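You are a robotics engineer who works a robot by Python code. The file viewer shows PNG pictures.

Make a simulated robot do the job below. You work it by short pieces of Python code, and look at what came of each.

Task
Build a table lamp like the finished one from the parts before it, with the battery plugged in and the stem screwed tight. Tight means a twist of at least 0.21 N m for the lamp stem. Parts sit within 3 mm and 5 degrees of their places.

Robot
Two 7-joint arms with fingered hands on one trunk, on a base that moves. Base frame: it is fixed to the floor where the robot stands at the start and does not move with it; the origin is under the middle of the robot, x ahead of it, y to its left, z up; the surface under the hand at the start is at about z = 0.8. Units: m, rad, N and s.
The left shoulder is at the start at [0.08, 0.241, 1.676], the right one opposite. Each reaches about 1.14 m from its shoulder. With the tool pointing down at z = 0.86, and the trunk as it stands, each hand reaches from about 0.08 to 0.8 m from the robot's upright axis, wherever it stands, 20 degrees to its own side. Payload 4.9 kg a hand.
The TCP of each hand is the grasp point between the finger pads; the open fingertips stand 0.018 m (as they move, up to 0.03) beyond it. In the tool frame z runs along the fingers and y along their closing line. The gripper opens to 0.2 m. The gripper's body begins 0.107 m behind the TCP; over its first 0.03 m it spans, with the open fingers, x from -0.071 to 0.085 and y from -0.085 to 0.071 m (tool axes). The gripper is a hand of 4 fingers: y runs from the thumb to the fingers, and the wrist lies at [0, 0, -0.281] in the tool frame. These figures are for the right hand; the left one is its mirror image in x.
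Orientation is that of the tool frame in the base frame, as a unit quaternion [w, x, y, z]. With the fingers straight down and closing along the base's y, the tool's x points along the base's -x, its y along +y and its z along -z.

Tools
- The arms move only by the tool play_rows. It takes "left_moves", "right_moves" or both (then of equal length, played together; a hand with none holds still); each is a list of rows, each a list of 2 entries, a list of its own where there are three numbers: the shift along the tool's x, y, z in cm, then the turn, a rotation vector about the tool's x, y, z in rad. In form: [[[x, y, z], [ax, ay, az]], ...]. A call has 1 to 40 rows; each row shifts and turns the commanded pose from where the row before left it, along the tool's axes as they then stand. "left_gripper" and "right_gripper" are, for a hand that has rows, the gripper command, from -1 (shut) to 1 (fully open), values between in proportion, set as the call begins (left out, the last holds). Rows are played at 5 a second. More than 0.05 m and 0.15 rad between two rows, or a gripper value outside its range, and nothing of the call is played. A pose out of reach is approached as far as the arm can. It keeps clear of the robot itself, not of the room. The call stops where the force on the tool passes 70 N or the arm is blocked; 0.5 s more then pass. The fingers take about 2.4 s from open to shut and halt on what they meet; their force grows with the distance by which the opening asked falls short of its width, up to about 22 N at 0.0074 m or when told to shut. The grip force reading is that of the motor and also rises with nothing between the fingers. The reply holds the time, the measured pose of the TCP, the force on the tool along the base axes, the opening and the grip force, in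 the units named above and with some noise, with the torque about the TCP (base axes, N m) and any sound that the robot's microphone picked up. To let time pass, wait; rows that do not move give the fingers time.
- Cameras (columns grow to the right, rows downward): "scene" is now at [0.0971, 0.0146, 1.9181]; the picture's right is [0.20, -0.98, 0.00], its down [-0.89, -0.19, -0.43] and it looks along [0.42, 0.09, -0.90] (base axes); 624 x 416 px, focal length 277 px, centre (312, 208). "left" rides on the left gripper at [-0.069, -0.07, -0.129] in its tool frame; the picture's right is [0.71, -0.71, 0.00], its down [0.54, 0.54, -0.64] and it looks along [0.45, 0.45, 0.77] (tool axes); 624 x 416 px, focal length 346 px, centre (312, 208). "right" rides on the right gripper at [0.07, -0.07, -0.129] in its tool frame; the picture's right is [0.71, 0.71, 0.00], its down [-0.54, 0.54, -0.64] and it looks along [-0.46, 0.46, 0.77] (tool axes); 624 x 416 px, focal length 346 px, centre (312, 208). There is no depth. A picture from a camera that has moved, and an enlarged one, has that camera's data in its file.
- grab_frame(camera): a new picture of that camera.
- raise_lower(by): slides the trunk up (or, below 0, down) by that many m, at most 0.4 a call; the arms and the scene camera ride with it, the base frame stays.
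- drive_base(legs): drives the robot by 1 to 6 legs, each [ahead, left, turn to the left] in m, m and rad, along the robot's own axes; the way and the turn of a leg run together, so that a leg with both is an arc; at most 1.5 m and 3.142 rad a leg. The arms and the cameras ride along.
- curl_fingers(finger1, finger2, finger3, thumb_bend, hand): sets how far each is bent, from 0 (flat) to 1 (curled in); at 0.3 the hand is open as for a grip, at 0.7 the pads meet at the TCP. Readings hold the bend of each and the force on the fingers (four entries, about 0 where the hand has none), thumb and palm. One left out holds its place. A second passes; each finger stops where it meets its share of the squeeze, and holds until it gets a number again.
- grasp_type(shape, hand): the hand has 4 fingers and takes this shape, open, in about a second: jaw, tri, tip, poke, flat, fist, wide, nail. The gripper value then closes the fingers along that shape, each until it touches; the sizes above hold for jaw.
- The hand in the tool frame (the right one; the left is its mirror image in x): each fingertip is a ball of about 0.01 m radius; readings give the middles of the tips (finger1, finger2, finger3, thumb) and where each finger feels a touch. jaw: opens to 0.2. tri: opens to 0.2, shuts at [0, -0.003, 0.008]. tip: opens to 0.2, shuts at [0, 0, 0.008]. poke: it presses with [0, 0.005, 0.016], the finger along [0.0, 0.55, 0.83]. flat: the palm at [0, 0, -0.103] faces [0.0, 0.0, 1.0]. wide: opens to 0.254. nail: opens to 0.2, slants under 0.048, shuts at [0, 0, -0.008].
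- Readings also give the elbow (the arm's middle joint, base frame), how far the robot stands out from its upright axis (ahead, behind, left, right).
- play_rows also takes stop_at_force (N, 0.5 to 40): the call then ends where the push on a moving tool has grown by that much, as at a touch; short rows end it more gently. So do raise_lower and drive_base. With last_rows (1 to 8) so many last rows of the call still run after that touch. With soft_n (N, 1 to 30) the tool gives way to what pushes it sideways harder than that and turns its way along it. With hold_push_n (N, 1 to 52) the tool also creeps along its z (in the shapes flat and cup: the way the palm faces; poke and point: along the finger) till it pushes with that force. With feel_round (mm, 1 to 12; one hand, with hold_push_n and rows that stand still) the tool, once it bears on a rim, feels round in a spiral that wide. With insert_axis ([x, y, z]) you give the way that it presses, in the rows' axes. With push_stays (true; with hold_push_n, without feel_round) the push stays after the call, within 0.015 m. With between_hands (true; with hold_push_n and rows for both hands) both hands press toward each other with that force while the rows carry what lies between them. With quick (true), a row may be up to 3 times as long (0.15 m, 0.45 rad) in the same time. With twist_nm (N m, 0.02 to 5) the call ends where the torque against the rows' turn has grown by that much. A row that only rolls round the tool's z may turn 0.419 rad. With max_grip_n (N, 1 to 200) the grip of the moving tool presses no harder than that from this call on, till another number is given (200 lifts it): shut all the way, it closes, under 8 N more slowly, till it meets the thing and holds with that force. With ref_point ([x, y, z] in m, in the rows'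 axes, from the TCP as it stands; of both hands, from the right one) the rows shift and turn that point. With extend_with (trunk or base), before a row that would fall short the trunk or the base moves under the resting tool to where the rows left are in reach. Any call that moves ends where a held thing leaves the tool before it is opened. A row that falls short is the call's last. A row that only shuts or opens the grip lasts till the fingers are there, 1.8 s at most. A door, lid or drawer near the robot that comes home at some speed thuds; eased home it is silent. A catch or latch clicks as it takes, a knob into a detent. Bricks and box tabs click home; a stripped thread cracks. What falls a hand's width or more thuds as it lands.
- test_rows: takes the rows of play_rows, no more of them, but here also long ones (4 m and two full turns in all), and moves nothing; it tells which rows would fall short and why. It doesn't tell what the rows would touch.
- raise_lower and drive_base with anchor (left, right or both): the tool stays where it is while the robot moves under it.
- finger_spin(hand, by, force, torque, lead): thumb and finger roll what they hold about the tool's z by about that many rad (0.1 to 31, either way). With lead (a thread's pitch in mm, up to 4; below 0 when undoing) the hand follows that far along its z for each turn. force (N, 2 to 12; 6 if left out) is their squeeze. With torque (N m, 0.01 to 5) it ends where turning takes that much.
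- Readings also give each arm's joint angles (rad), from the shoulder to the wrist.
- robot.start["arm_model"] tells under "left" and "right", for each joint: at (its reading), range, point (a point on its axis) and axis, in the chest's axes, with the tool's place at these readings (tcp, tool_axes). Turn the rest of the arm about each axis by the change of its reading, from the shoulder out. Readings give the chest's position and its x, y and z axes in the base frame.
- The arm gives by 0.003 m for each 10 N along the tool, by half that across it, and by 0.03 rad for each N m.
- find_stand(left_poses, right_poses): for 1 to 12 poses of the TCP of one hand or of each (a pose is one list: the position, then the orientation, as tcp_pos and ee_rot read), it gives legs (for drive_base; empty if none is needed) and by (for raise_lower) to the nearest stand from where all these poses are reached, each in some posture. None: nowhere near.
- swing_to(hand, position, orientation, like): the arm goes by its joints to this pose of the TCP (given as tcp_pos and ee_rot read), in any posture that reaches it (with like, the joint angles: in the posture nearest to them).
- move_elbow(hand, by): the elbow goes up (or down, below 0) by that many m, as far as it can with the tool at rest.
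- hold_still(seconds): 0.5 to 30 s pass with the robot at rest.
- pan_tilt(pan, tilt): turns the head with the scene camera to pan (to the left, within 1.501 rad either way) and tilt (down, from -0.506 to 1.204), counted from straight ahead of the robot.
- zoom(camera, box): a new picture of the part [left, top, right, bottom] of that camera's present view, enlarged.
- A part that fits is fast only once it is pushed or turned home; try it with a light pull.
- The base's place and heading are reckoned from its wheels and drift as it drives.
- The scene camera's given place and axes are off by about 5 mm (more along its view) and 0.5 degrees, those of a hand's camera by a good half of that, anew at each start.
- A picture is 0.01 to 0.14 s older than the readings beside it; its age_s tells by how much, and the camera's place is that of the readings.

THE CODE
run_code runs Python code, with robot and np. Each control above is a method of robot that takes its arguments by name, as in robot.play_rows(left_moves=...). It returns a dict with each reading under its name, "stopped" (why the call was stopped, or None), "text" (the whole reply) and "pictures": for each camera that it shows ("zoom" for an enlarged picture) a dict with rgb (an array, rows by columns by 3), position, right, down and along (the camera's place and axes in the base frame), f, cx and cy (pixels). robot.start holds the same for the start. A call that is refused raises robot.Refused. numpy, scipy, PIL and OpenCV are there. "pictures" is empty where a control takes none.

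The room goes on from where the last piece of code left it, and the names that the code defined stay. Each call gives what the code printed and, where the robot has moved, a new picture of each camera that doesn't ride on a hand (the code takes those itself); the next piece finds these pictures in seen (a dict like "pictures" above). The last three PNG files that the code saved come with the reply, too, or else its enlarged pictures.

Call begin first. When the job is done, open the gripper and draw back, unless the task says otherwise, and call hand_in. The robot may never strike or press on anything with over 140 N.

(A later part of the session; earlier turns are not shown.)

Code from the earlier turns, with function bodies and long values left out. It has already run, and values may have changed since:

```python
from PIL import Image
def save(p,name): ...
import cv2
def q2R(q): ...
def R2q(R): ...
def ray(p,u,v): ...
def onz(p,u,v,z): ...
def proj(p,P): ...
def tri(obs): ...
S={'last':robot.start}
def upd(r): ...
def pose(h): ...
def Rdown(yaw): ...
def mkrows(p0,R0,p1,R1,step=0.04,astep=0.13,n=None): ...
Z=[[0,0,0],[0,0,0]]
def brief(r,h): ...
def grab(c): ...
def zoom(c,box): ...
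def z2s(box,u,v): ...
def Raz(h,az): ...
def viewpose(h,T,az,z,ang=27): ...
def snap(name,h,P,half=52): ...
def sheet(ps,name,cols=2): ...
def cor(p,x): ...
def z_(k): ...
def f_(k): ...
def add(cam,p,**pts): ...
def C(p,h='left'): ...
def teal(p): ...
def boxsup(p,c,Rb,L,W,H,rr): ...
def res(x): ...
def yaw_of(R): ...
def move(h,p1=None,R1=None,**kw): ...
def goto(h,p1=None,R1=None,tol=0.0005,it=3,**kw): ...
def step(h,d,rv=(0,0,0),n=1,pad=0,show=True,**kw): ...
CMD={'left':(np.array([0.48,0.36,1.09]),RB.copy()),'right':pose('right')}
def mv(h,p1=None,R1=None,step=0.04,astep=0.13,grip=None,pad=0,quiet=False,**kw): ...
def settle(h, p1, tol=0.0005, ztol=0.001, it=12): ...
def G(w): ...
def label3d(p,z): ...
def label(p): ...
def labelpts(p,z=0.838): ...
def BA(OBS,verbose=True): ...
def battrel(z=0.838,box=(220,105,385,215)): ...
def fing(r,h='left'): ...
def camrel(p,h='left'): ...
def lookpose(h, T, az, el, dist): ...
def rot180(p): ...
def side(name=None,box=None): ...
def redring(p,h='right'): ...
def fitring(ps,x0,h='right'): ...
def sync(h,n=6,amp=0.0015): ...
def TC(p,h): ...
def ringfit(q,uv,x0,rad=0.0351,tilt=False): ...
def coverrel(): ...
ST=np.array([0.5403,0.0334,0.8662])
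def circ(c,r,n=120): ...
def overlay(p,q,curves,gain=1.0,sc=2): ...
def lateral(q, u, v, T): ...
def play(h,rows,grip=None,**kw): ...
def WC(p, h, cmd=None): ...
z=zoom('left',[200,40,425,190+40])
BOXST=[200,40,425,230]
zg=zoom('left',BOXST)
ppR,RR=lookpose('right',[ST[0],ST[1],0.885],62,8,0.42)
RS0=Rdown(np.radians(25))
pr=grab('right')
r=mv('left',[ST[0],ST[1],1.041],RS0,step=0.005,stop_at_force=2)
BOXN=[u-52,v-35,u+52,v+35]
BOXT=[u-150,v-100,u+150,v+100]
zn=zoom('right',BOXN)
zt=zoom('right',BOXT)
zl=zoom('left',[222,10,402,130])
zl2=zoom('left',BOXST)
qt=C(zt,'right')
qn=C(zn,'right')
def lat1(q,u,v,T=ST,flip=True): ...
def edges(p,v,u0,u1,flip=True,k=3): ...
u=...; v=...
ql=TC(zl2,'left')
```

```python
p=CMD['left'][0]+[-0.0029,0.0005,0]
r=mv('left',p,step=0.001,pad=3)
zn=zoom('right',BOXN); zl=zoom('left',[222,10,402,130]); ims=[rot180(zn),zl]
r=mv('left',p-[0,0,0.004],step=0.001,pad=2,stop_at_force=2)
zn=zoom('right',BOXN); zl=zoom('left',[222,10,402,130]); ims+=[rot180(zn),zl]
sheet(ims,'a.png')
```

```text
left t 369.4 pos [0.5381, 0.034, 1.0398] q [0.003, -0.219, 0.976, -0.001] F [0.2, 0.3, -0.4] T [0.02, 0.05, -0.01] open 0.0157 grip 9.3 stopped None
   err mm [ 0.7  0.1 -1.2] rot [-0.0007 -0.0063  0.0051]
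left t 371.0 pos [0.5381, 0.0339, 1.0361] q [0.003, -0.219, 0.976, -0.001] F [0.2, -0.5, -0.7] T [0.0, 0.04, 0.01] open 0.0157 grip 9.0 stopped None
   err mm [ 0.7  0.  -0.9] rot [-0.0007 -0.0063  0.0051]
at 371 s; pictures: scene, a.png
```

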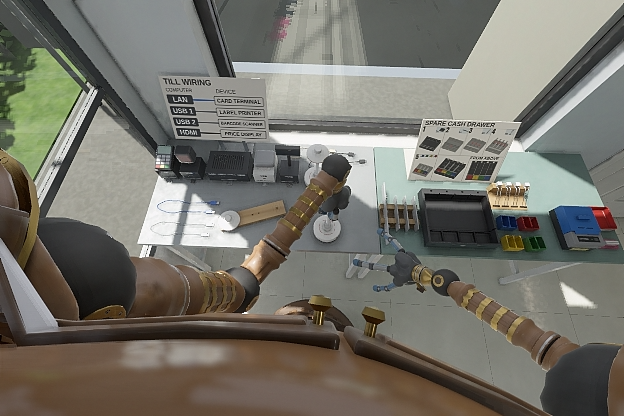

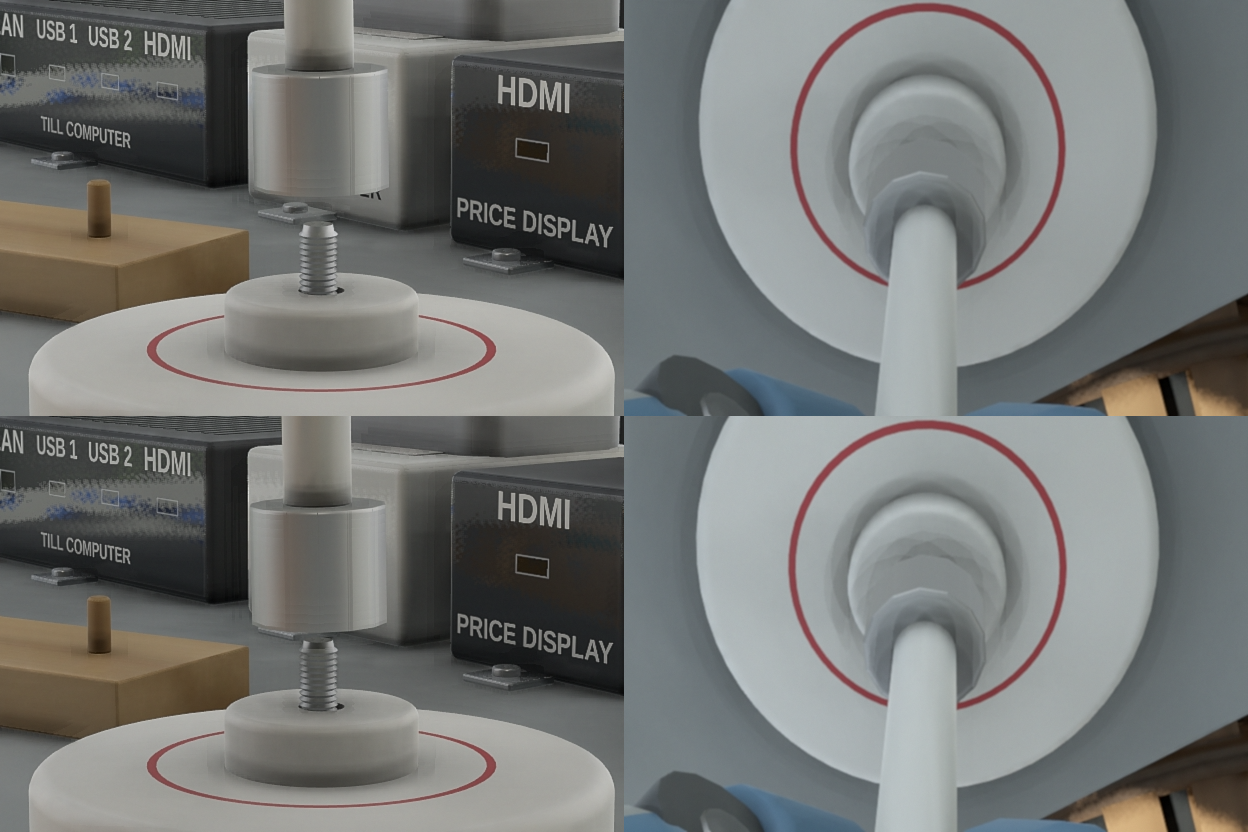

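```python
p=CMD['left'][0]+np.array([-0.469,-0.883,0])*0.0006
r=mv('left',p,pad=2)
r=mv('left',p-[0,0,0.012],step=0.0006,stop_at_force=2.5); fing(r)
def look2():
    zn=zoom('right',BOXN); zl=zoom('left',[222,10,402,130]); return [rot180(zn),zl]
ims=look2(); sheet(ims,'a.png'); print(CMD['left'][0])
```

```text
left t 371.7 pos [0.5381, 0.0339, 1.0361] q [0.003, -0.219, 0.976, -0.001] F [-0.1, 0.4, -1.0] T [0.0, -0.02, 0.01] open 0.0157 grip 9.4 stopped None
   err mm [ 1.   0.5 -0.9] rot [-0.0007 -0.0063  0.0051]
left t 376.4 pos [0.5367, 0.0323, 1.0238] q [0.003, -0.219, 0.976, -0.001] F [1.9, -0.9, -1.2] T [-0.01, 0.0, 0.04] open 0.0155 grip 9.5 stopped None
   err mm [-0.4 -1.1 -1.2] rot [-0.0007 -0.0063  0.0051]
   tips [-0.0003, 0.0157, 0.0068] [0.0003, -0.0159, 0.0072] ff [6.0, 8.4, 5.9, 0.1, 9.4, 0.1] touch [[-0.0106, -0.0001, 0.0066], [0.0004, 0.0093, 0.0071], [0.009, -0.0001, 0.007], [-0.0007, -0.0085, 0.0064]] []
[0.5371 0.0334 1.025 ]
at 376 s; pictures: scene, a.png
```

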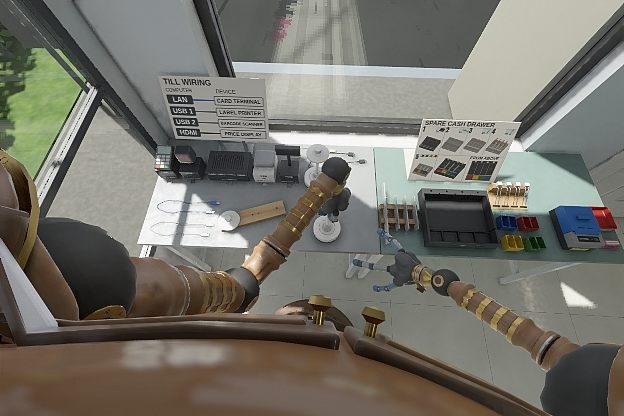

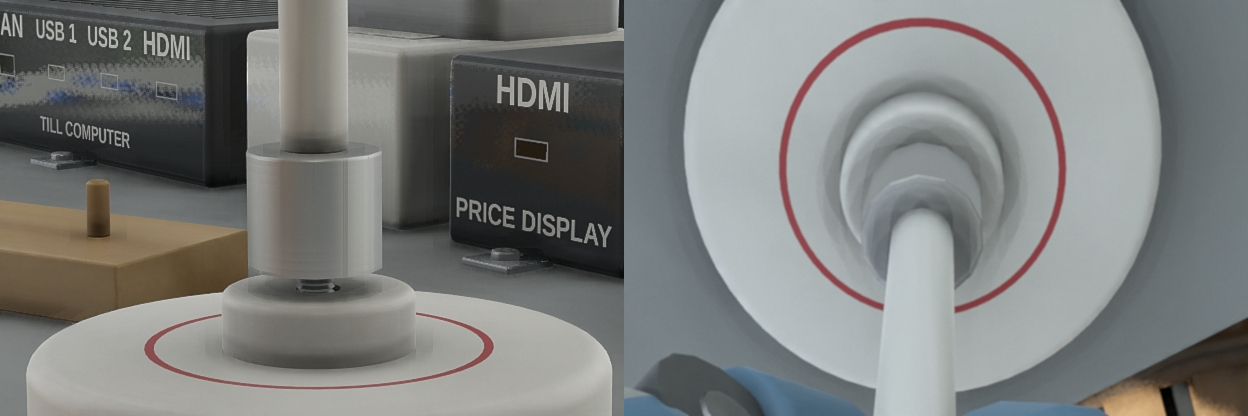

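```python
def fmean(h,s=1.0):
    r=upd(robot.hold_still(seconds=s)); f=np.array(r[h+'_mean force']); print('   meanF',f,'T',r[h+'_ft_torque']); return f
fmean('left')
p=CMD['left'][0]+[0.0013,-0.0005,0]; r=mv('left',p,pad=2,quiet=True); fmean('left'); ims=look2()
p=CMD['left'][0]+[0.0013,-0.0005,0]; r=mv('left',p,pad=2); fmean('left'); ims+=look2(); fing(r)
sheet(ims,'a.png')
```

```text
meanF [ 2.26 -1.22 -1.15] T [0.0, -0.01, -0.02]
   meanF [ 0.84 -1.   -1.81] T [-0.03, 0.02, -0.04]
left t 380.6 pos [0.5386, 0.0334, 1.0235] q [0.003, -0.219, 0.976, -0.001] F [0.1, -0.8, -4.0] T [-0.01, 0.04, -0.01] open 0.0159 grip 9.2 stopped None
   err mm [-1.1  1.  -1.5] rot [-0.0007 -0.0063  0.0051]
   meanF [-0.11 -0.02 -0.66] T [-0.03, 0.02, -0.02]
   tips [-0.0003, 0.0157, 0.0068] [-0.0002, -0.0159, 0.0078] ff [4.9, 7.9, 6.0, 0.0, 8.1, 0.1] touch [[-0.0098, -0.0007, 0.0071], [-0.0004, 0.0093, 0.0072], [0.0086, -0.0001, 0.0078], [-0.0003, -0.0086, 0.0072]] []
at 382 s; pictures: scene, a.png
```

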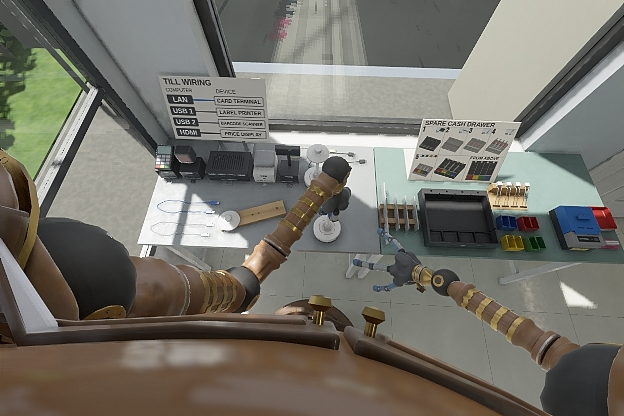

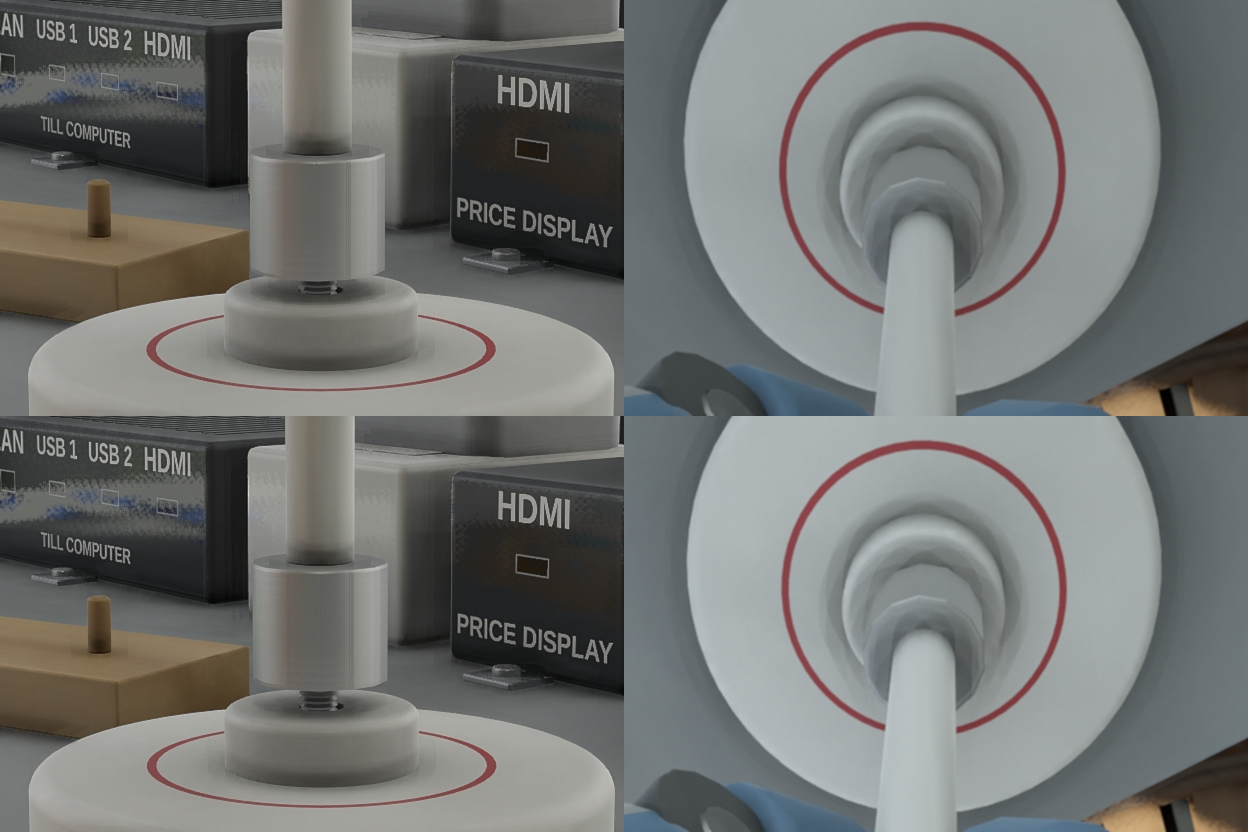

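```python
print(pose('left')[0],CMD['left'][0])
ims=[]
r=mv('left',CMD['left'][0]-[0,0,0.002],step=0.0005,stop_at_force=3); fing(r); fmean('left'); print(pose('left')[0]); ims+=look2()
if not r['stopped']:
    r=mv('left',CMD['left'][0]-[0,0,0.0015],step=0.0005,stop_at_force=3); fing(r); fmean('left'); print(pose('left')[0]); ims+=look2()
sheet(ims,'a.png')
```

```text
[0.5387 0.0323 1.0246] [0.5397 0.0324 1.025 ]
left t 383.4 pos [0.5401, 0.033, 1.023] q [0.003, -0.219, 0.976, -0.001] F [0.7, 1.1, -0.7] T [0.05, -0.03, 0.05] open 0.0161 grip 9.5 stopped stopped in row 5 (left hand): the force on the tool changed by as much as was asked; the commanded pose now lies on the row's line, as far along as the tool got
   err mm [0.4 0.6 0. ] rot [-0.0007 -0.0063  0.0051]
   tips [-0.0003, 0.0157, 0.0068] [-0.0002, -0.0159, 0.0078] ff [6.0, 8.3, 6.8, 0.0, 8.0, 0.0] touch [[-0.0104, 0.0011, 0.0087], [-0.0002, 0.0088, 0.0071], [0.0078, -0.0003, 0.0066], [0.0003, -0.0093, 0.007]] []
   meanF [-0.03  0.23 -0.15] T [0.01, -0.01, -0.03]
[0.54  0.033 1.023]
at 384 s; pictures: scene, a.png
```

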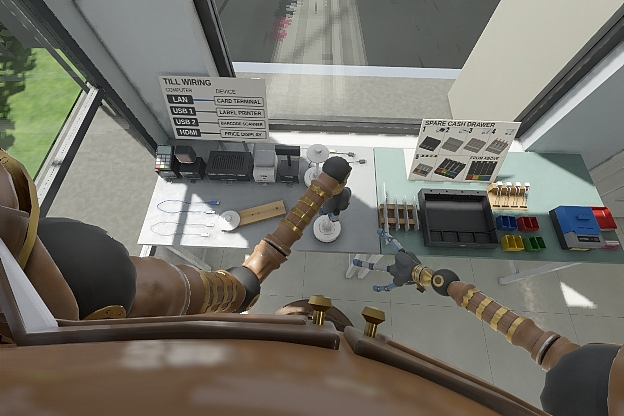

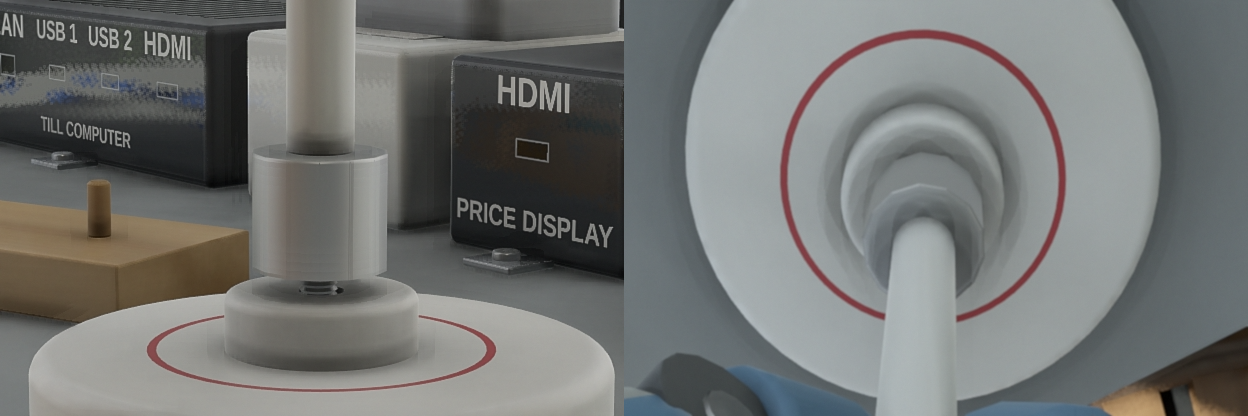

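```python
AX=CMD['left'][0].copy()
def turn(a,da=0.2,h='left',lead=0.0,**kw):
    n=int(np.ceil(abs(a)/da)); rows=[[[0,0,lead*100*a/n/(2*np.pi)],[0,0,a/n]]]*n
    y0=S['last'][h+'_joint angles'][6]
    r=play(h,rows,**kw); brief(r,h); print('   j7',y0,'->',r[h+'_joint angles'][6]); fing(r,h); return r
r=turn(1.6,hold_push_n=3,twist_nm=0.12); ims=look2()
if not r['stopped']:
    r=turn(1.6,hold_push_n=3,twist_nm=0.12); ims+=look2()
sheet(ims,'a.png'); print(r['text'].split('\n')[-2:])
```

```text
left t 386.4 pos [0.5392, 0.0326, 1.0221] q [0.001, 0.55, 0.835, 0.0] F [-2.2, 1.8, 0.8] T [-0.01, 0.02, 0.02] open 0.0158 grip 8.9 stopped None
   j7 2.445 -> 0.845
   tips [0.0011, 0.0158, 0.0071] [-0.0002, -0.0159, 0.0078] ff [5.4, 8.9, 6.4, 0.1, 9.7, 0.0] touch [[-0.0085, 0.0013, 0.0075], [0.0001, 0.0089, 0.0065], [0.0096, -0.0011, 0.0071], [0.0016, -0.0089, 0.0072]] []
left t 388.5 pos [0.5393, 0.0325, 1.0222] q [0.0, 0.982, 0.189, 0.0] F [0.7, 1.6, 1.3] T [-0.01, 0.01, 0.03] open 0.0178 grip 8.7 stopped None
   j7 0.845 -> -0.744
   tips [0.0001, 0.0163, 0.0072] [-0.0002, -0.0159, 0.0078] ff [6.3, 8.6, 6.7, 0.1, 9.2, 0.1] touch [[-0.0096, 0.0015, 0.0068], [0.0003, 0.0089, 0.0073], [0.0088, -0.0011, 0.0068], [0.001, -0.008, 0.0056]] []
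['chest axes: [[1.0, 0.0, -0.0025], [0.0, 1.0, 0.0014], [0.0025, -0.0014, 1.0]]', 'head pan, tilt: [0.206, 1.126]']
at 388 s; pictures: scene, a.png
```

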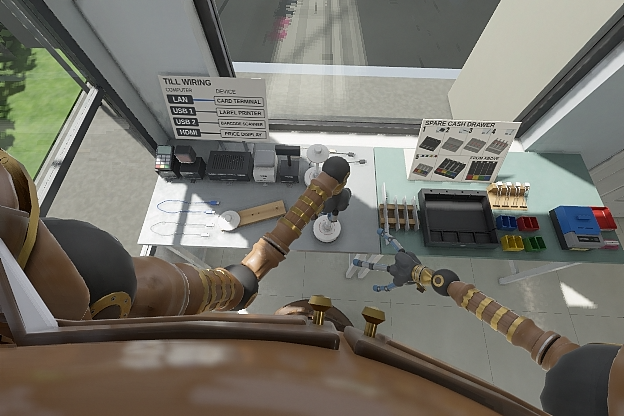

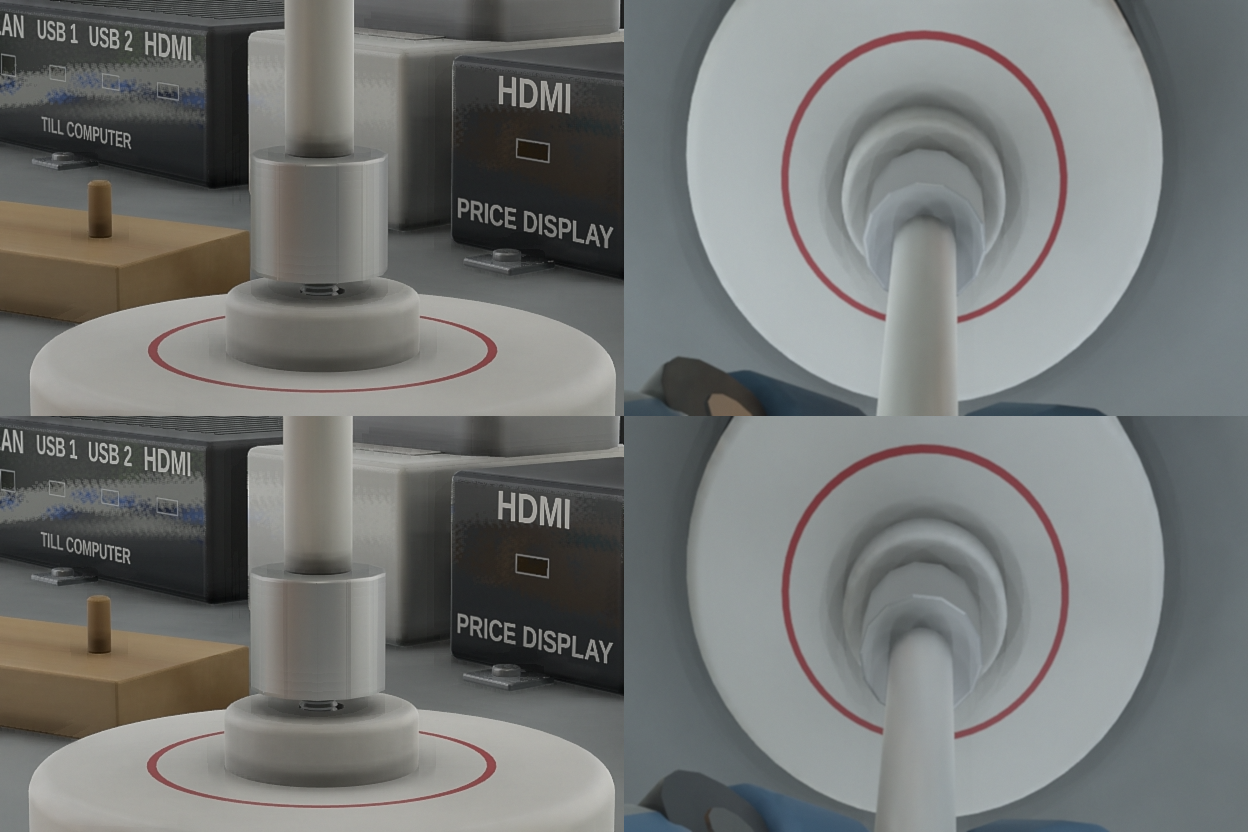

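```python
r=turn(1.8,hold_push_n=3,twist_nm=0.12); ims=look2()
r=mv('left',grip=G(0.04),pad=5); fing(r); fmean('left')
zA=zoom('left',BOXST); ims+=[rot180(zoom('right',BOXN)),zA]; sheet(ims,'a.png')
def tophole(z):
    im=z['rgb'].astype(float).mean(2); sub=cv2.GaussianBlur(im,(0,0),1.5)
    # dark hole inside the bright top face
    best=None
    yy,xx=np.mgrid[-34:35,-34:35]; rr=np.hypot(xx,yy/0.82)
    k=((rr>22)&(rr<33))/((rr>22)&(rr<33)).sum()-(rr<15)/(rr<15).sum()
    sc_=cv2.filter2D(sub,-1,k); m=np.zeros_like(sc_,bool); m[270:400,240:350]=1
    v,u=np.unravel_index(np.argmax(np.where(m,sc_,-1e9)),sc_.shape)
    w=sub[v-24:v+25,u-26:u+27]; th=(np.percentile(w,85)+sub[v-5:v+6,u-5:u+6].mean())/2+8
    n,lab,st,ce=cv2.connectedComponentsWithStats((w<th).astype(np.uint8)); c=ce[lab[24,26]]
    return u-26+c[0]+0.5,v-24+c[1]+0.5
print(tophole(zA),tophole(z),tophole(zg))
```

```text
left t 390.8 pos [0.5399, 0.0315, 1.0217] q [0.0, 0.758, -0.652, 0.001] F [-0.2, 1.6, 1.2] T [0.03, 0.04, 0.06] open 0.0177 grip 9.1 stopped None
   j7 -0.744 -> -2.532
   tips [0.0001, 0.0163, 0.0072] [-0.0002, -0.0159, 0.0078] ff [6.8, 9.1, 6.4, 0.0, 8.7, 0.0] touch [[-0.0094, 0.0013, 0.0066], [-0.001, 0.0086, 0.008], [0.0077, -0.0004, 0.0069], [0.0011, -0.0082, 0.0073]] []
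left t 393.1 pos [0.5399, 0.033, 1.0196] q [0.001, 0.759, -0.651, 0.001] F [0.4, 0.7, 1.4] T [0.02, -0.02, 0.01] open 0.0401 grip 0.1 stopped None
   err mm [ 0.   1.5 -2.1] rot [-0.0015  0.0013  0.0028]
   tips [-0.0001, 0.0291, 0.0075] [-0.0003, -0.0291, 0.0084] ff [0.0, 0.1, 0.1, 0.0, 0.0, 0.0] touch None []
   meanF [-0.03  0.   -0.26] T [-0.02, -0.04, 0.0]
(np.float64(292.1440903054449), np.float64(338.7124833997344)) (np.float64(301.55882352941177), np.float64(327.0360962566845)) (np.float64(292.58235294117645), np.float64(336.3483660130719))
at 394 s; pictures: scene, a.png
```

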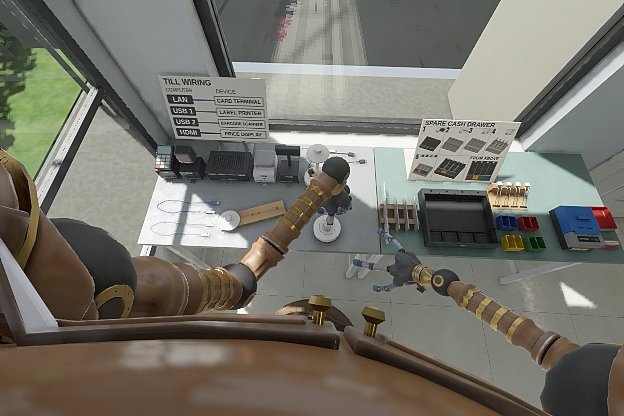

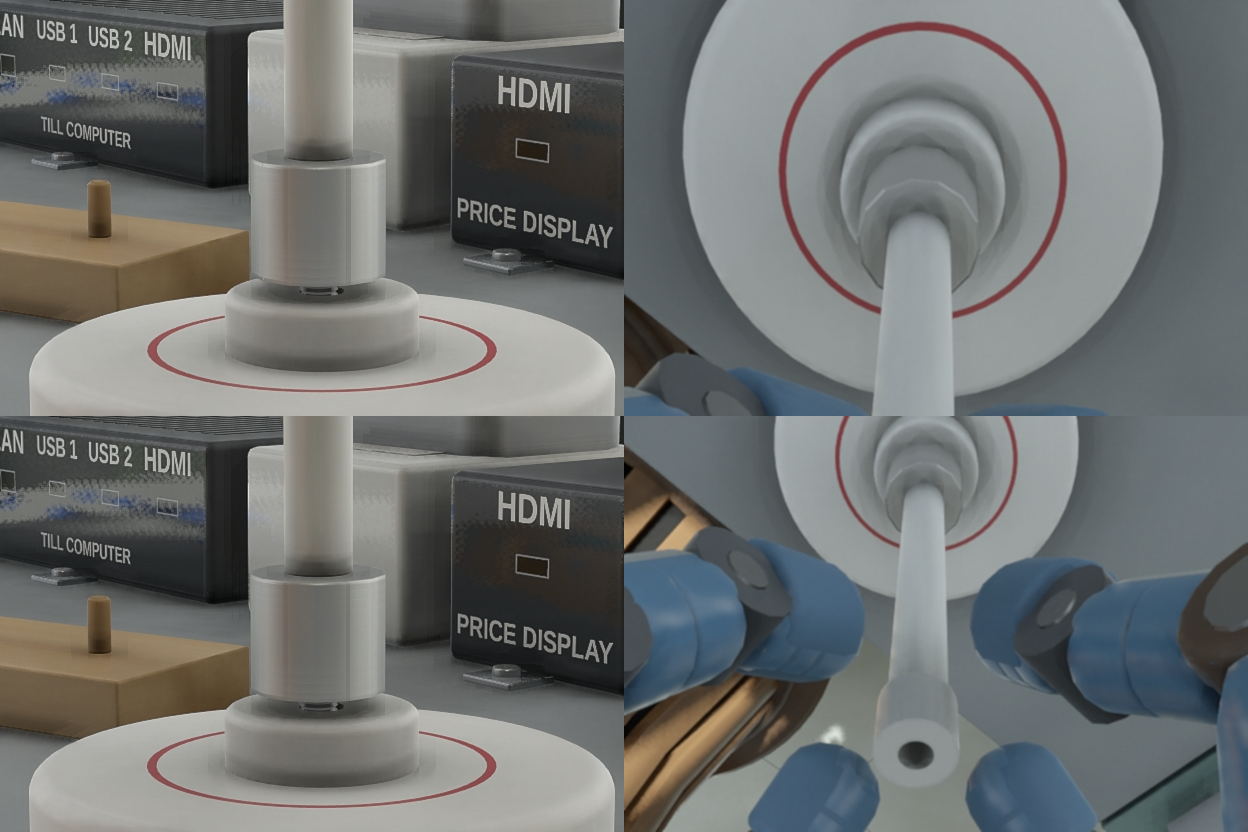

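```python
def rewind(total,n=4):
    obs=[(pose('left'),tophole(zoom('left',BOXST)))]
    for i in range(n):
        k=int(np.ceil(abs(total)/n/0.3)); r=play('left',[[[0,0,0],[0,0,total/n/k]]]*k+[Z])
        zz=zoom('left',BOXST); obs.append((pose('left'),tophole(zz)))
        if r['stopped']: print(r['stopped']); break
    q=TC(zz,'left'); A=[];b=[]
    for (P,R),(u,v) in obs:
        t=onz(q,u,v,-0.001)
        # t = c + R^T e  (c: camera bias in tool, e: stem offset in base)
        A+= [[1,0,*R.T[0,:2]],[0,1,*R.T[1,:2]]]; b+=list(t[:2])
    x,res,_,_=np.linalg.lstsq(np.array(A),np.array(b),rcond=None)
    print('px',np.round([o[1] for o in obs],1).tolist(),'bias',x[:2]*1000,'stem offset',x[2:]*1000,'res',np.round((np.array(A)@x-b)*1000,2))
    print('mean tcp',np.mean([o[0][0] for o in obs],0),'cmd',CMD['left'][0],'tool z',np.mean([o[0][1][:,2] for o in obs],0),S['last']['left_joint angles'])
    return x[2:],obs
e,obs=rewind(-5.1)
```

```text
px [[292.1, 338.7], [299.1, 337.3], [301.7, 344.2], [297.2, 348.1], [294.0, 340.8]] bias [1.8319 2.3509] stem offset [-0.0439  1.2053] res [ 0.14 -0.27  0.33  0.02 -0.1  -0.26 -0.42 -0.3   0.05  0.8 ]
mean tcp [0.5391 0.0318 1.0206] cmd [0.5399 0.0315 1.0217] tool z [-0.0012  0.0022 -1.    ] [-0.384, 0.099, -0.045, 1.592, 0.002, -1.691, 2.548]
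at 400 s; pictures: scene, 476_zoom.png, 478_zoom.png, 480_zoom.png
```

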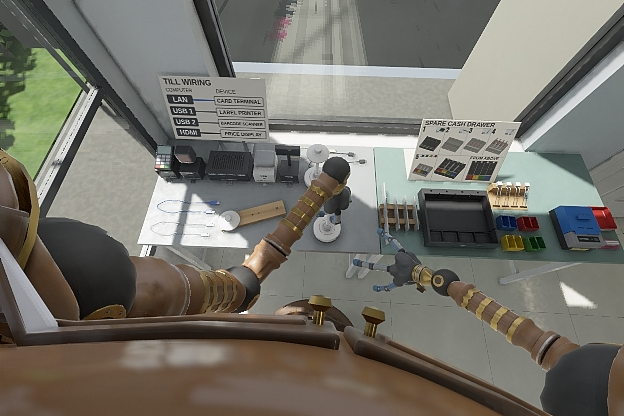

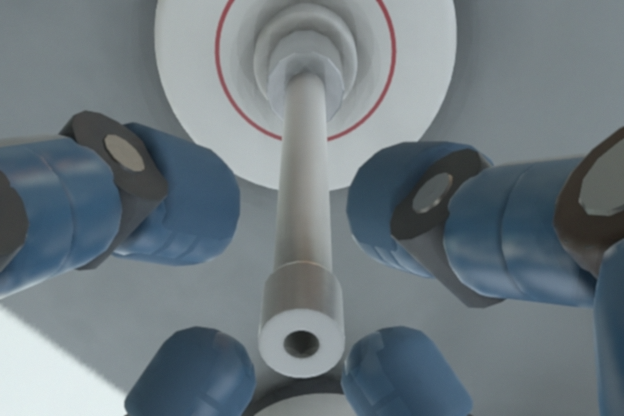

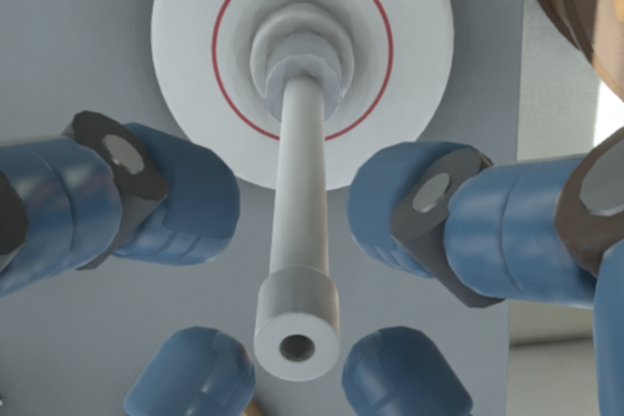

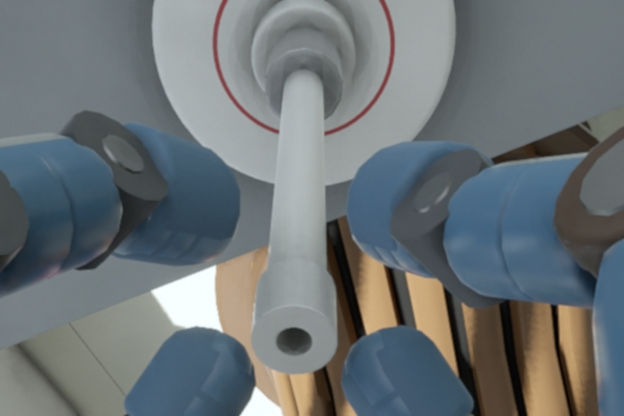

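```python
r=mv('left',CMD['left'][0]+[e[0],e[1]+0.0002,0.0005],pad=2)
r=mv('left',grip=G(0.012),pad=6,max_grip_n=9); fing(r); fmean('left')
ims=[rot180(zoom('right',BOXN))]
r=turn(2.6,hold_push_n=2,twist_nm=0.1); ims.append(rot180(zoom('right',BOXN)))
if not r['stopped']:
    r=turn(2.6,hold_push_n=2,twist_nm=0.1); ims.append(rot180(zoom('right',BOXN)))
ims.append(zoom('left',BOXST)); sheet(ims,'a.png')
```

```text
left t 400.3 pos [0.5395, 0.034, 1.0223] q [0.0, -0.268, 0.964, 0.003] F [0.4, 0.1, 0.2] T [0.04, -0.03, -0.01] open 0.0401 grip 0.1 stopped None
   err mm [-0.4  1.1  0.1] rot [0.0071 0.0031 0.0046]
left t 402.5 pos [0.5393, 0.0339, 1.0223] q [0.0, -0.268, 0.964, 0.003] F [-1.1, -0.1, -0.9] T [0.04, 0.03, -0.01] open 0.0186 grip 6.2 stopped None
   err mm [-0.6  1.   0.1] rot [0.0071 0.0031 0.0046]
   tips [-0.0002, 0.0152, 0.0069] [0.0001, -0.017, 0.0073] ff [4.6, 3.9, 5.1, 0.0, 3.8, 0.1] touch [[-0.0083, -0.001, 0.0064], [0.0004, 0.0084, 0.0062], [0.0099, -0.0009, 0.0069], [-0.0007, -0.0088, 0.0076]] []
   meanF [-0.67 -0.16  0.26] T [0.0, 0.01, 0.01]
left t 406.6 pos [0.5389, 0.0332, 1.02] q [0.001, 0.859, 0.512, -0.002] F [0.7, -3.3, 1.6] T [-0.03, 0.01, 0.03] open 0.0188 grip 9.5 stopped None
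   j7 2.541 -> -0.056
   tips [-0.0002, 0.0152, 0.0069] [0.0001, -0.017, 0.0073] ff [8.5, 6.8, 7.1, 0.0, 5.9, 0.1] touch [[-0.0084, -0.0009, 0.0065], [-0.0003, 0.0071, 0.0072], [0.0088, -0.0023, 0.0066], [0.0004, -0.0103, 0.0062]] []
left t 409.7 pos [0.5397, 0.0341, 1.0196] q [0.0, 0.724, -0.69, -0.003] F [-1.4, -1.4, -0.5] T [-0.01, 0.01, 0.06] open 0.0183 grip 7.3 stopped None
   j7 -0.056 -> -2.635
   tips [0.0016, 0.0156, 0.0055] [0.0001, -0.017, 0.0073] ff [7.3, 6.8, 8.1, 0.0, 6.2, 0.0] touch [[-0.0078, -0.0002, 0.0072], [-0.0006, 0.0067, 0.0069], [0.0099, -0.0026, 0.0077], [0.0017, -0.0098, 0.0071]] []
at 410 s; pictures: scene, a.png
```

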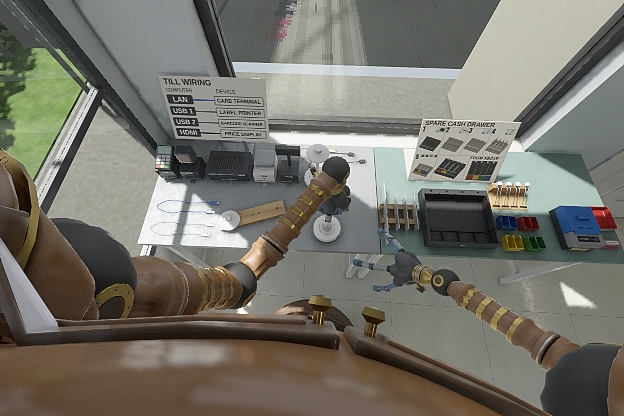

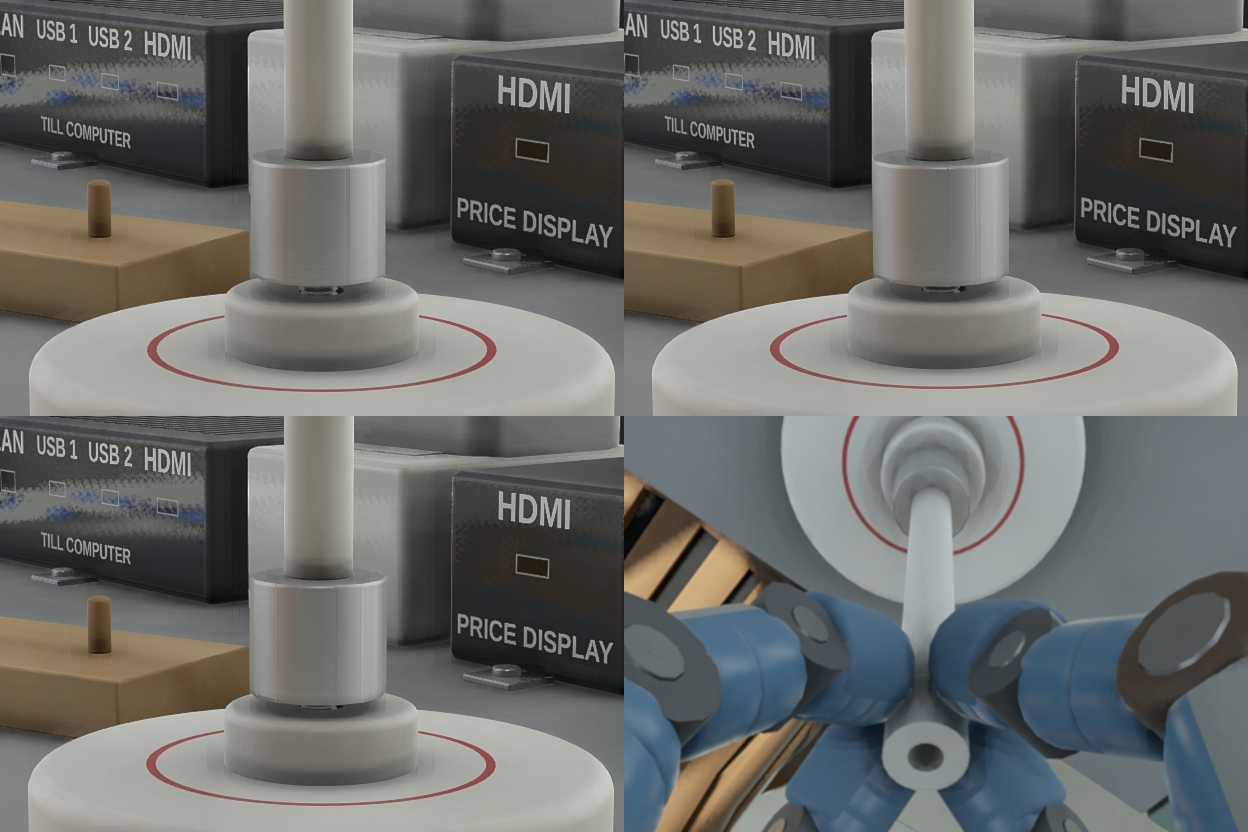

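```python
r=mv('left',grip=G(0.04),pad=5); fing(r)
e,obs=rewind(-5.2)
r=mv('left',CMD['left'][0]+[e[0],e[1],0.0003],pad=2)
r=mv('left',grip=G(0.012),pad=8,max_grip_n=10); fing(r); fmean('left')
ims=[rot180(zoom('right',BOXN))]
def nullside(g=0.0005):
    f=fmean('left',0.8)
    if np.linalg.norm(f[:2])>0.9:
        play('left',[[(CMD['left'][1].T@np.r_[f[:2]*g,0]*100).tolist(),[0,0,0]],Z]); f=fmean('left',0.8)
    return f
for i in range(4):
    r=turn(1.3,da=0.13,lead=0.0015,twist_nm=0.09); st=r['stopped']; nullside()
    ims.append(rot180(zoom('right',BOXN)))
    if st: break
ims.append(zoom('left',BOXST)); sheet(ims,'a.png')
```

```text
left t 411.9 pos [0.5402, 0.0339, 1.0199] q [-0.001, 0.725, -0.688, -0.002] F [0.6, 0.0, 0.1] T [0.0, 0.02, 0.0] open 0.0406 grip 0.0 stopped None
   err mm [ 0.5 -0.2  0.3] rot [ 0.0001 -0.0028  0.0043]
   tips [-0.0007, 0.0297, 0.0077] [0.0005, -0.0301, 0.0087] ff [0.0, 0.0, 0.0, 0.0, 0.1, 0.0] touch None []
px [[295.2, 345.4], [293.4, 346.6], [294.4, 341.1], [299.3, 335.1], [302.4, 343.6]] bias [1.8832 2.4615] stem offset [-0.4066 -1.0971] res [ 0.72 -0.39 -0.51 -0.22 -0.58  0.01  0.56  0.7  -0.19 -0.11]
mean tcp [0.5393 0.0341 1.0197] cmd [0.5397 0.0341 1.0196] tool z [ 0.0015  0.0019 -1.    ] [-0.374, 0.096, -0.054, 1.593, 0.002, -1.684, 2.543]
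left t 418.3 pos [0.5405, 0.033, 1.0207] q [0.003, -0.268, 0.963, 0.0] F [0.2, 0.3, 0.3] T [0.0, -0.01, 0.01] open 0.0406 grip 0.0 stopped None
   err mm [ 1.2 -0.   0.8] rot [-0.0025 -0.0101  0.0071]
left t 421.1 pos [0.5403, 0.0332, 1.0202] q [0.002, -0.268, 0.963, 0.0] F [-1.8, 0.2, -0.3] T [0.04, -0.01, -0.04] open 0.02 grip 7.2 stopped None
   err mm [1.  0.2 0.3] rot [-0.0031 -0.0082  0.0072]
   tips [0.0005, 0.0169, 0.0062] [0.0004, -0.0162, 0.0063] ff [4.7, 4.0, 5.1, 0.1, 2.7, 0.0] touch [[-0.0087, -0.0009, 0.0071], [-0.0001, 0.0081, 0.0072], [0.0098, 0.0011, 0.0063], [-0.0017, -0.0084, 0.0057]] []
   meanF [-0.96  0.39  0.05] T [0.02, -0.01, 0.01]
left t 424.7 pos [0.5383, 0.0328, 1.0189] q [-0.002, 0.369, 0.929, 0.0] F [0.4, -0.3, -0.5] T [0.01, -0.02, 0.01] open 0.0192 grip 7.0 stopped None
   j7 2.545 -> 1.251
   tips [0.0005, 0.0169, 0.0062] [0.0002, -0.0155, 0.0073] ff [5.0, 3.3, 4.7, 0.0, 2.8, 0.1] touch [[-0.0092, 0.0006, 0.0073], [-0.0003, 0.0094, 0.0062], [0.009, 0.0014, 0.0064], [-0.0003, -0.0088, 0.0065]] []
   meanF [-0.2  -0.55  0.04] T [-0.01, 0.0, 0.02]
left t 427.8 pos [0.5383, 0.0329, 1.0186] q [-0.002, 0.857, 0.515, 0.001] F [-0.4, -0.4, -0.3] T [0.02, 0.02, 0.01] open 0.0201 grip 6.5 stopped None
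   j7 1.253 -> -0.044
   tips [-0.0001, 0.0156, 0.0066] [0.0003, -0.017, 0.0062] ff [5.1, 3.4, 4.8, 0.1, 2.5, 0.0] touch [[-0.0089, 0.0004, 0.0079], [-0.0006, 0.0095, 0.0064], [0.0094, -0.0007, 0.008], [-0.0003, -0.0087, 0.0063]] []
   meanF [ 0.12 -0.15  0.31] T [-0.01, -0.01, 0.03]
left t 431.7 pos [0.5385, 0.0325, 1.0193] q [0.002, 0.994, -0.107, 0.0] F [0.1, 1.0, -2.1] T [0.0, 0.01, 0.01] open 0.0207 grip 7.6 stopped None
   j7 -0.038 -> -1.333
   tips [-0.0001, 0.0156, 0.0066] [0.0003, -0.017, 0.0062] ff [4.7, 2.5, 3.9, 0.0, 2.5, 0.1] touch [[-0.008, -0.0002, 0.0067], [-0.0003, 0.0081, 0.0056], [0.0091, -0.0011, 0.0075], [-0.0005, -0.0091, 0.0055]] []
   meanF [ 0.21  0.63 -1.97] T [-0.02, 0.01, 0.04]
left t 434.9 pos [0.5388, 0.0327, 1.0203] q [-0.001, 0.725, -0.688, 0.001] F [-0.5, 0.2, 0.1] T [0.03, -0.01, 0.0] open 0.0199 grip 6.8 stopped None
   j7 -1.333 -> -2.627
   tips [-0.0001, 0.0156, 0.0066] [-0.0004, -0.0162, 0.0063] ff [6.4, 3.6, 5.7, 0.0, 5.1, 0.0] touch [[-0.0089, 0.0002, 0.0067], [-0.0023, 0.0072, 0.0062], [0.0096, -0.0009, 0.007], [0.0013, -0.009, 0.0067]] []
   meanF [ 0.93  1.38 -0.05] T [-0.03, 0.04, 0.0]
   meanF [ 1.41 -1.44  0.02] T [-0.05, -0.01, -0.01]
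at 438 s; pictures: scene, a.png
```

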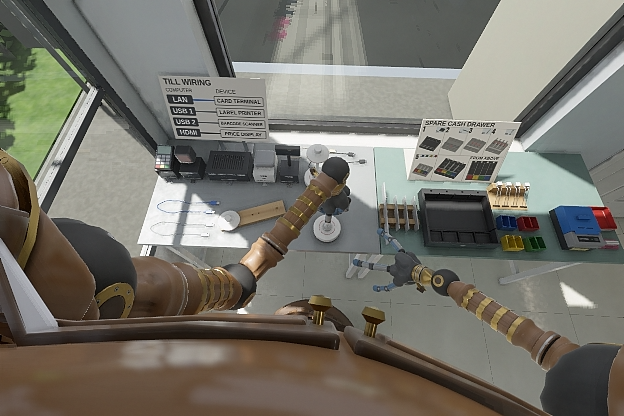

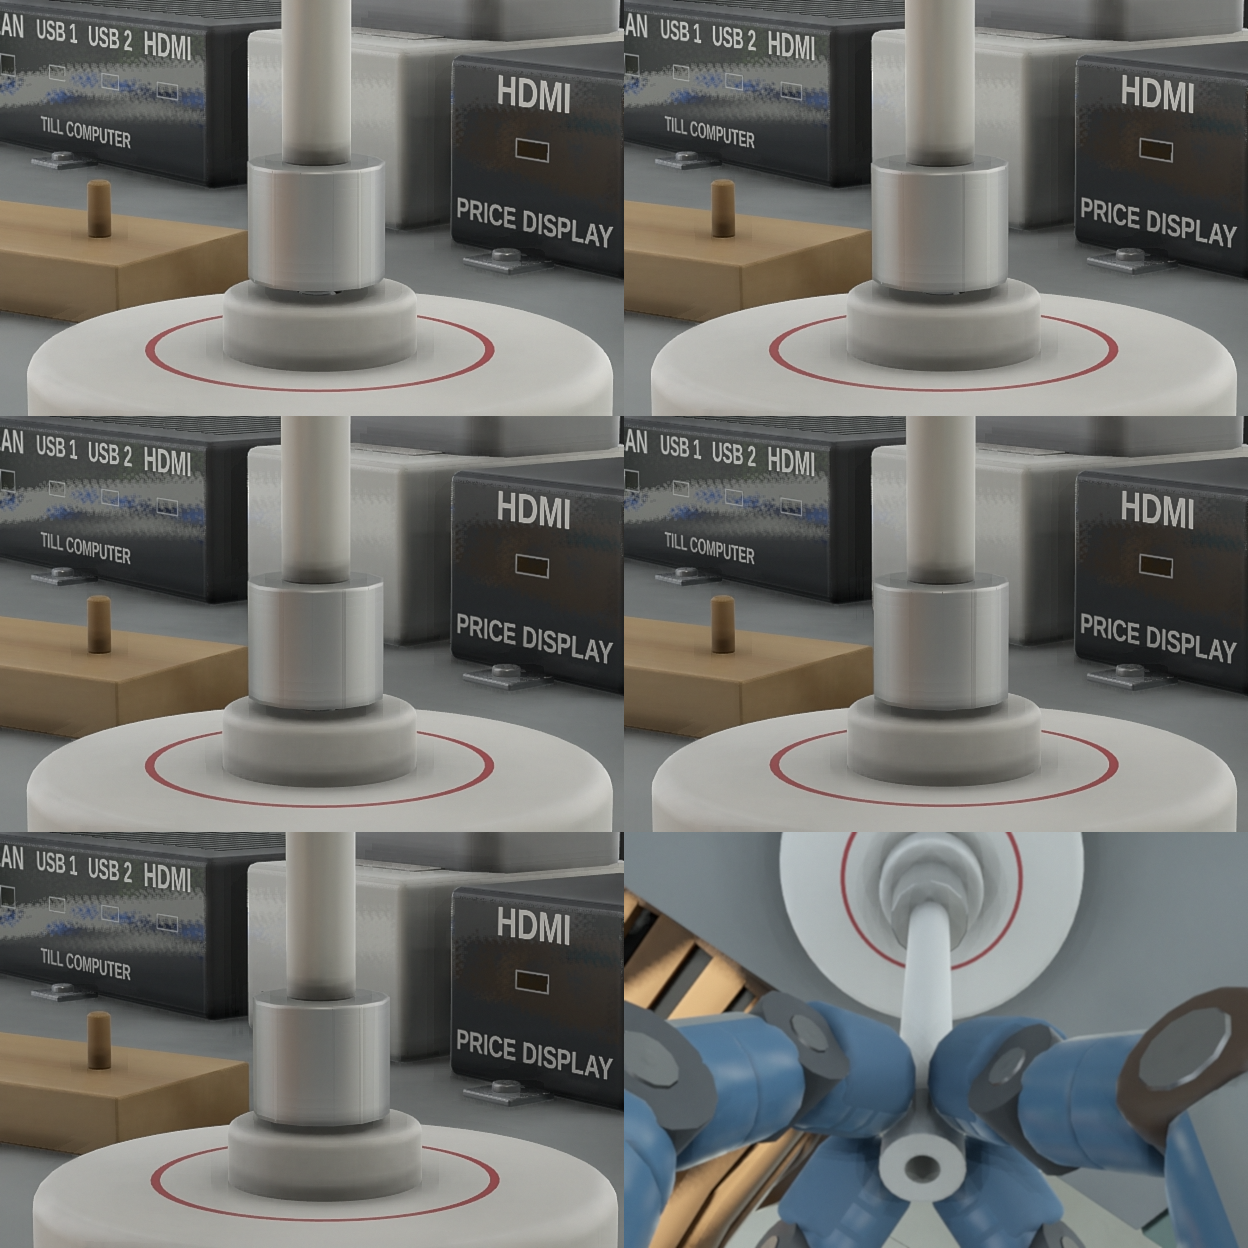

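```python
u,v=proj(pr,[ST[0],ST[1],0.835]); BOXB=[u-66,v-44,u+66,v+44]
def basepic(g=1.6):
    return np.clip(255*(rot180(zoom('right',BOXB))/255.)**(1/g),0,255).astype(np.uint8)
r=mv('left',grip=G(0.04),pad=5); fing(r)
e,obs=rewind(-5.2)
r=mv('left',CMD['left'][0]+[e[0],e[1],0.0003],pad=2)
r=mv('left',grip=G(0.010),pad=8,max_grip_n=11); fing(r); fmean('left')
ims=[basepic()]
for i in range(4):
    r=turn(1.3,da=0.13,lead=0.00125,twist_nm=0.09); st=r['stopped']; fmean('left')
    ims.append(basepic())
    if st: break
ims.append(rot180(zoom('right',BOXN))); sheet(ims,'a.png')
```

```text
left t 440.3 pos [0.5391, 0.0337, 1.0189] q [-0.001, 0.727, -0.687, 0.0] F [-0.9, 1.1, 0.0] T [-0.02, 0.03, -0.04] open 0.0403 grip 0.0 stopped None
   err mm [-0.7  0.   0.2] rot [-0.0027 -0.0057  0.0085]
   tips [0.0004, 0.0288, 0.0083] [0.0002, -0.0293, 0.0082] ff [0.0, 0.1, 0.1, 0.0, 0.1, 0.1] touch None []
px [[304.7, 338.5], [296.9, 342.2], [288.2, 341.6], [293.0, 334.0], [300.3, 336.0]] bias [1.1045 1.793 ] stem offset [ 0.917  -1.1168] res [-0.07  0.45  0.34  0.25  0.08 -0.52 -0.05  0.16 -0.31 -0.34]
mean tcp [0.5394 0.0338 1.0194] cmd [0.5398 0.0337 1.0187] tool z [ 0.001   0.0014 -1.    ] [-0.368, 0.099, -0.058, 1.59, 0.007, -1.689, 2.543]
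left t 447.3 pos [0.5406, 0.0316, 1.0201] q [-0.001, -0.267, 0.964, 0.001] F [0.0, 0.0, 0.3] T [0.0, 0.04, 0.01] open 0.0403 grip 0.1 stopped None
   err mm [-0.1 -1.   1.1] rot [-0.0027 -0.0019  0.0047]
left t 450.1 pos [0.5405, 0.0317, 1.0196] q [-0.002, -0.267, 0.964, 0.001] F [-1.7, 0.9, -0.2] T [-0.01, 0.01, -0.02] open 0.0178 grip 7.7 stopped None
   err mm [-0.2 -0.9  0.6] rot [-0.0033  0.      0.0047]
   tips [-0.0001, 0.0157, 0.0068] [0.0003, -0.0162, 0.0076] ff [5.8, 6.1, 6.1, 0.0, 4.6, 0.0] touch [[-0.0091, 0.0001, 0.0072], [-0.0001, 0.0082, 0.007], [0.0086, 0.0014, 0.0072], [-0.0005, -0.0078, 0.0074]] []
   meanF [-0.95  0.51  0.01] T [0.01, -0.02, -0.01]
left t 454.1 pos [0.541, 0.0317, 1.02] q [0.0, 0.369, 0.929, -0.002] F [0.8, 0.9, 0.1] T [0.0, 0.05, 0.06] open 0.0169 grip 7.4 stopped None
   j7 2.539 -> 1.25
   tips [-0.0001, 0.0157, 0.0068] [0.0003, -0.0162, 0.0076] ff [5.6, 5.8, 6.5, 0.0, 3.9, 0.1] touch [[-0.0087, 0.0005, 0.0069], [0.0, 0.0088, 0.0068], [0.0087, -0.0001, 0.0067], [-0.0004, -0.0088, 0.0072]] []
   meanF [-0.24  1.03 -0.91] T [-0.01, -0.03, 0.03]
left t 457.5 pos [0.5401, 0.0316, 1.02] q [-0.001, 0.858, 0.514, -0.001] F [1.0, -0.5, -1.1] T [-0.03, -0.02, 0.0] open 0.0174 grip 7.5 stopped None
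   j7 1.251 -> -0.044
   tips [-0.0001, 0.0157, 0.0068] [0.0003, -0.0162, 0.0076] ff [6.2, 6.1, 6.4, 0.0, 4.0, 0.0] touch [[-0.0098, -0.0002, 0.0067], [0.0003, 0.0096, 0.0071], [0.0071, -0.0002, 0.0069], [0.0002, -0.0082, 0.0072]] []
   meanF [ 0.75 -0.91 -0.01] T [-0.02, 0.01, 0.01]
left t 461.0 pos [0.541, 0.0315, 1.0199] q [-0.002, 0.994, -0.109, 0.001] F [-1.5, -0.2, 0.2] T [-0.03, 0.03, 0.07] open 0.0174 grip 7.5 stopped None
   j7 -0.04 -> -1.333
   tips [-0.0001, 0.0157, 0.0068] [0.0003, -0.0162, 0.0076] ff [6.2, 6.0, 5.9, 0.0, 4.3, 0.0] touch [[-0.0099, 0.001, 0.0069], [-0.0009, 0.0093, 0.0068], [0.0083, 0.0003, 0.0075], [0.0002, -0.0079, 0.0073]] []
   meanF [-0.67 -0.67 -0.21] T [-0.06, 0.0, 0.02]
left t 464.4 pos [0.5405, 0.0323, 1.0208] q [0.0, 0.724, -0.689, 0.0] F [0.7, -1.1, 0.5] T [-0.06, 0.0, 0.05] open 0.0178 grip 7.6 stopped None
   j7 -1.33 -> -2.628
   tips [-0.0001, 0.0157, 0.0068] [0.0005, -0.0174, 0.0071] ff [6.4, 5.2, 6.7, 0.1, 4.6, 0.0] touch [[-0.0087, -0.0003, 0.006], [-0.0011, 0.0084, 0.0063], [0.0088, -0.0011, 0.0069], [0.0008, -0.0085, 0.0065]] []
   meanF [ 0.45 -1.05  0.05] T [-0.01, -0.04, 0.02]
at 465 s; pictures: scene, a.png
```

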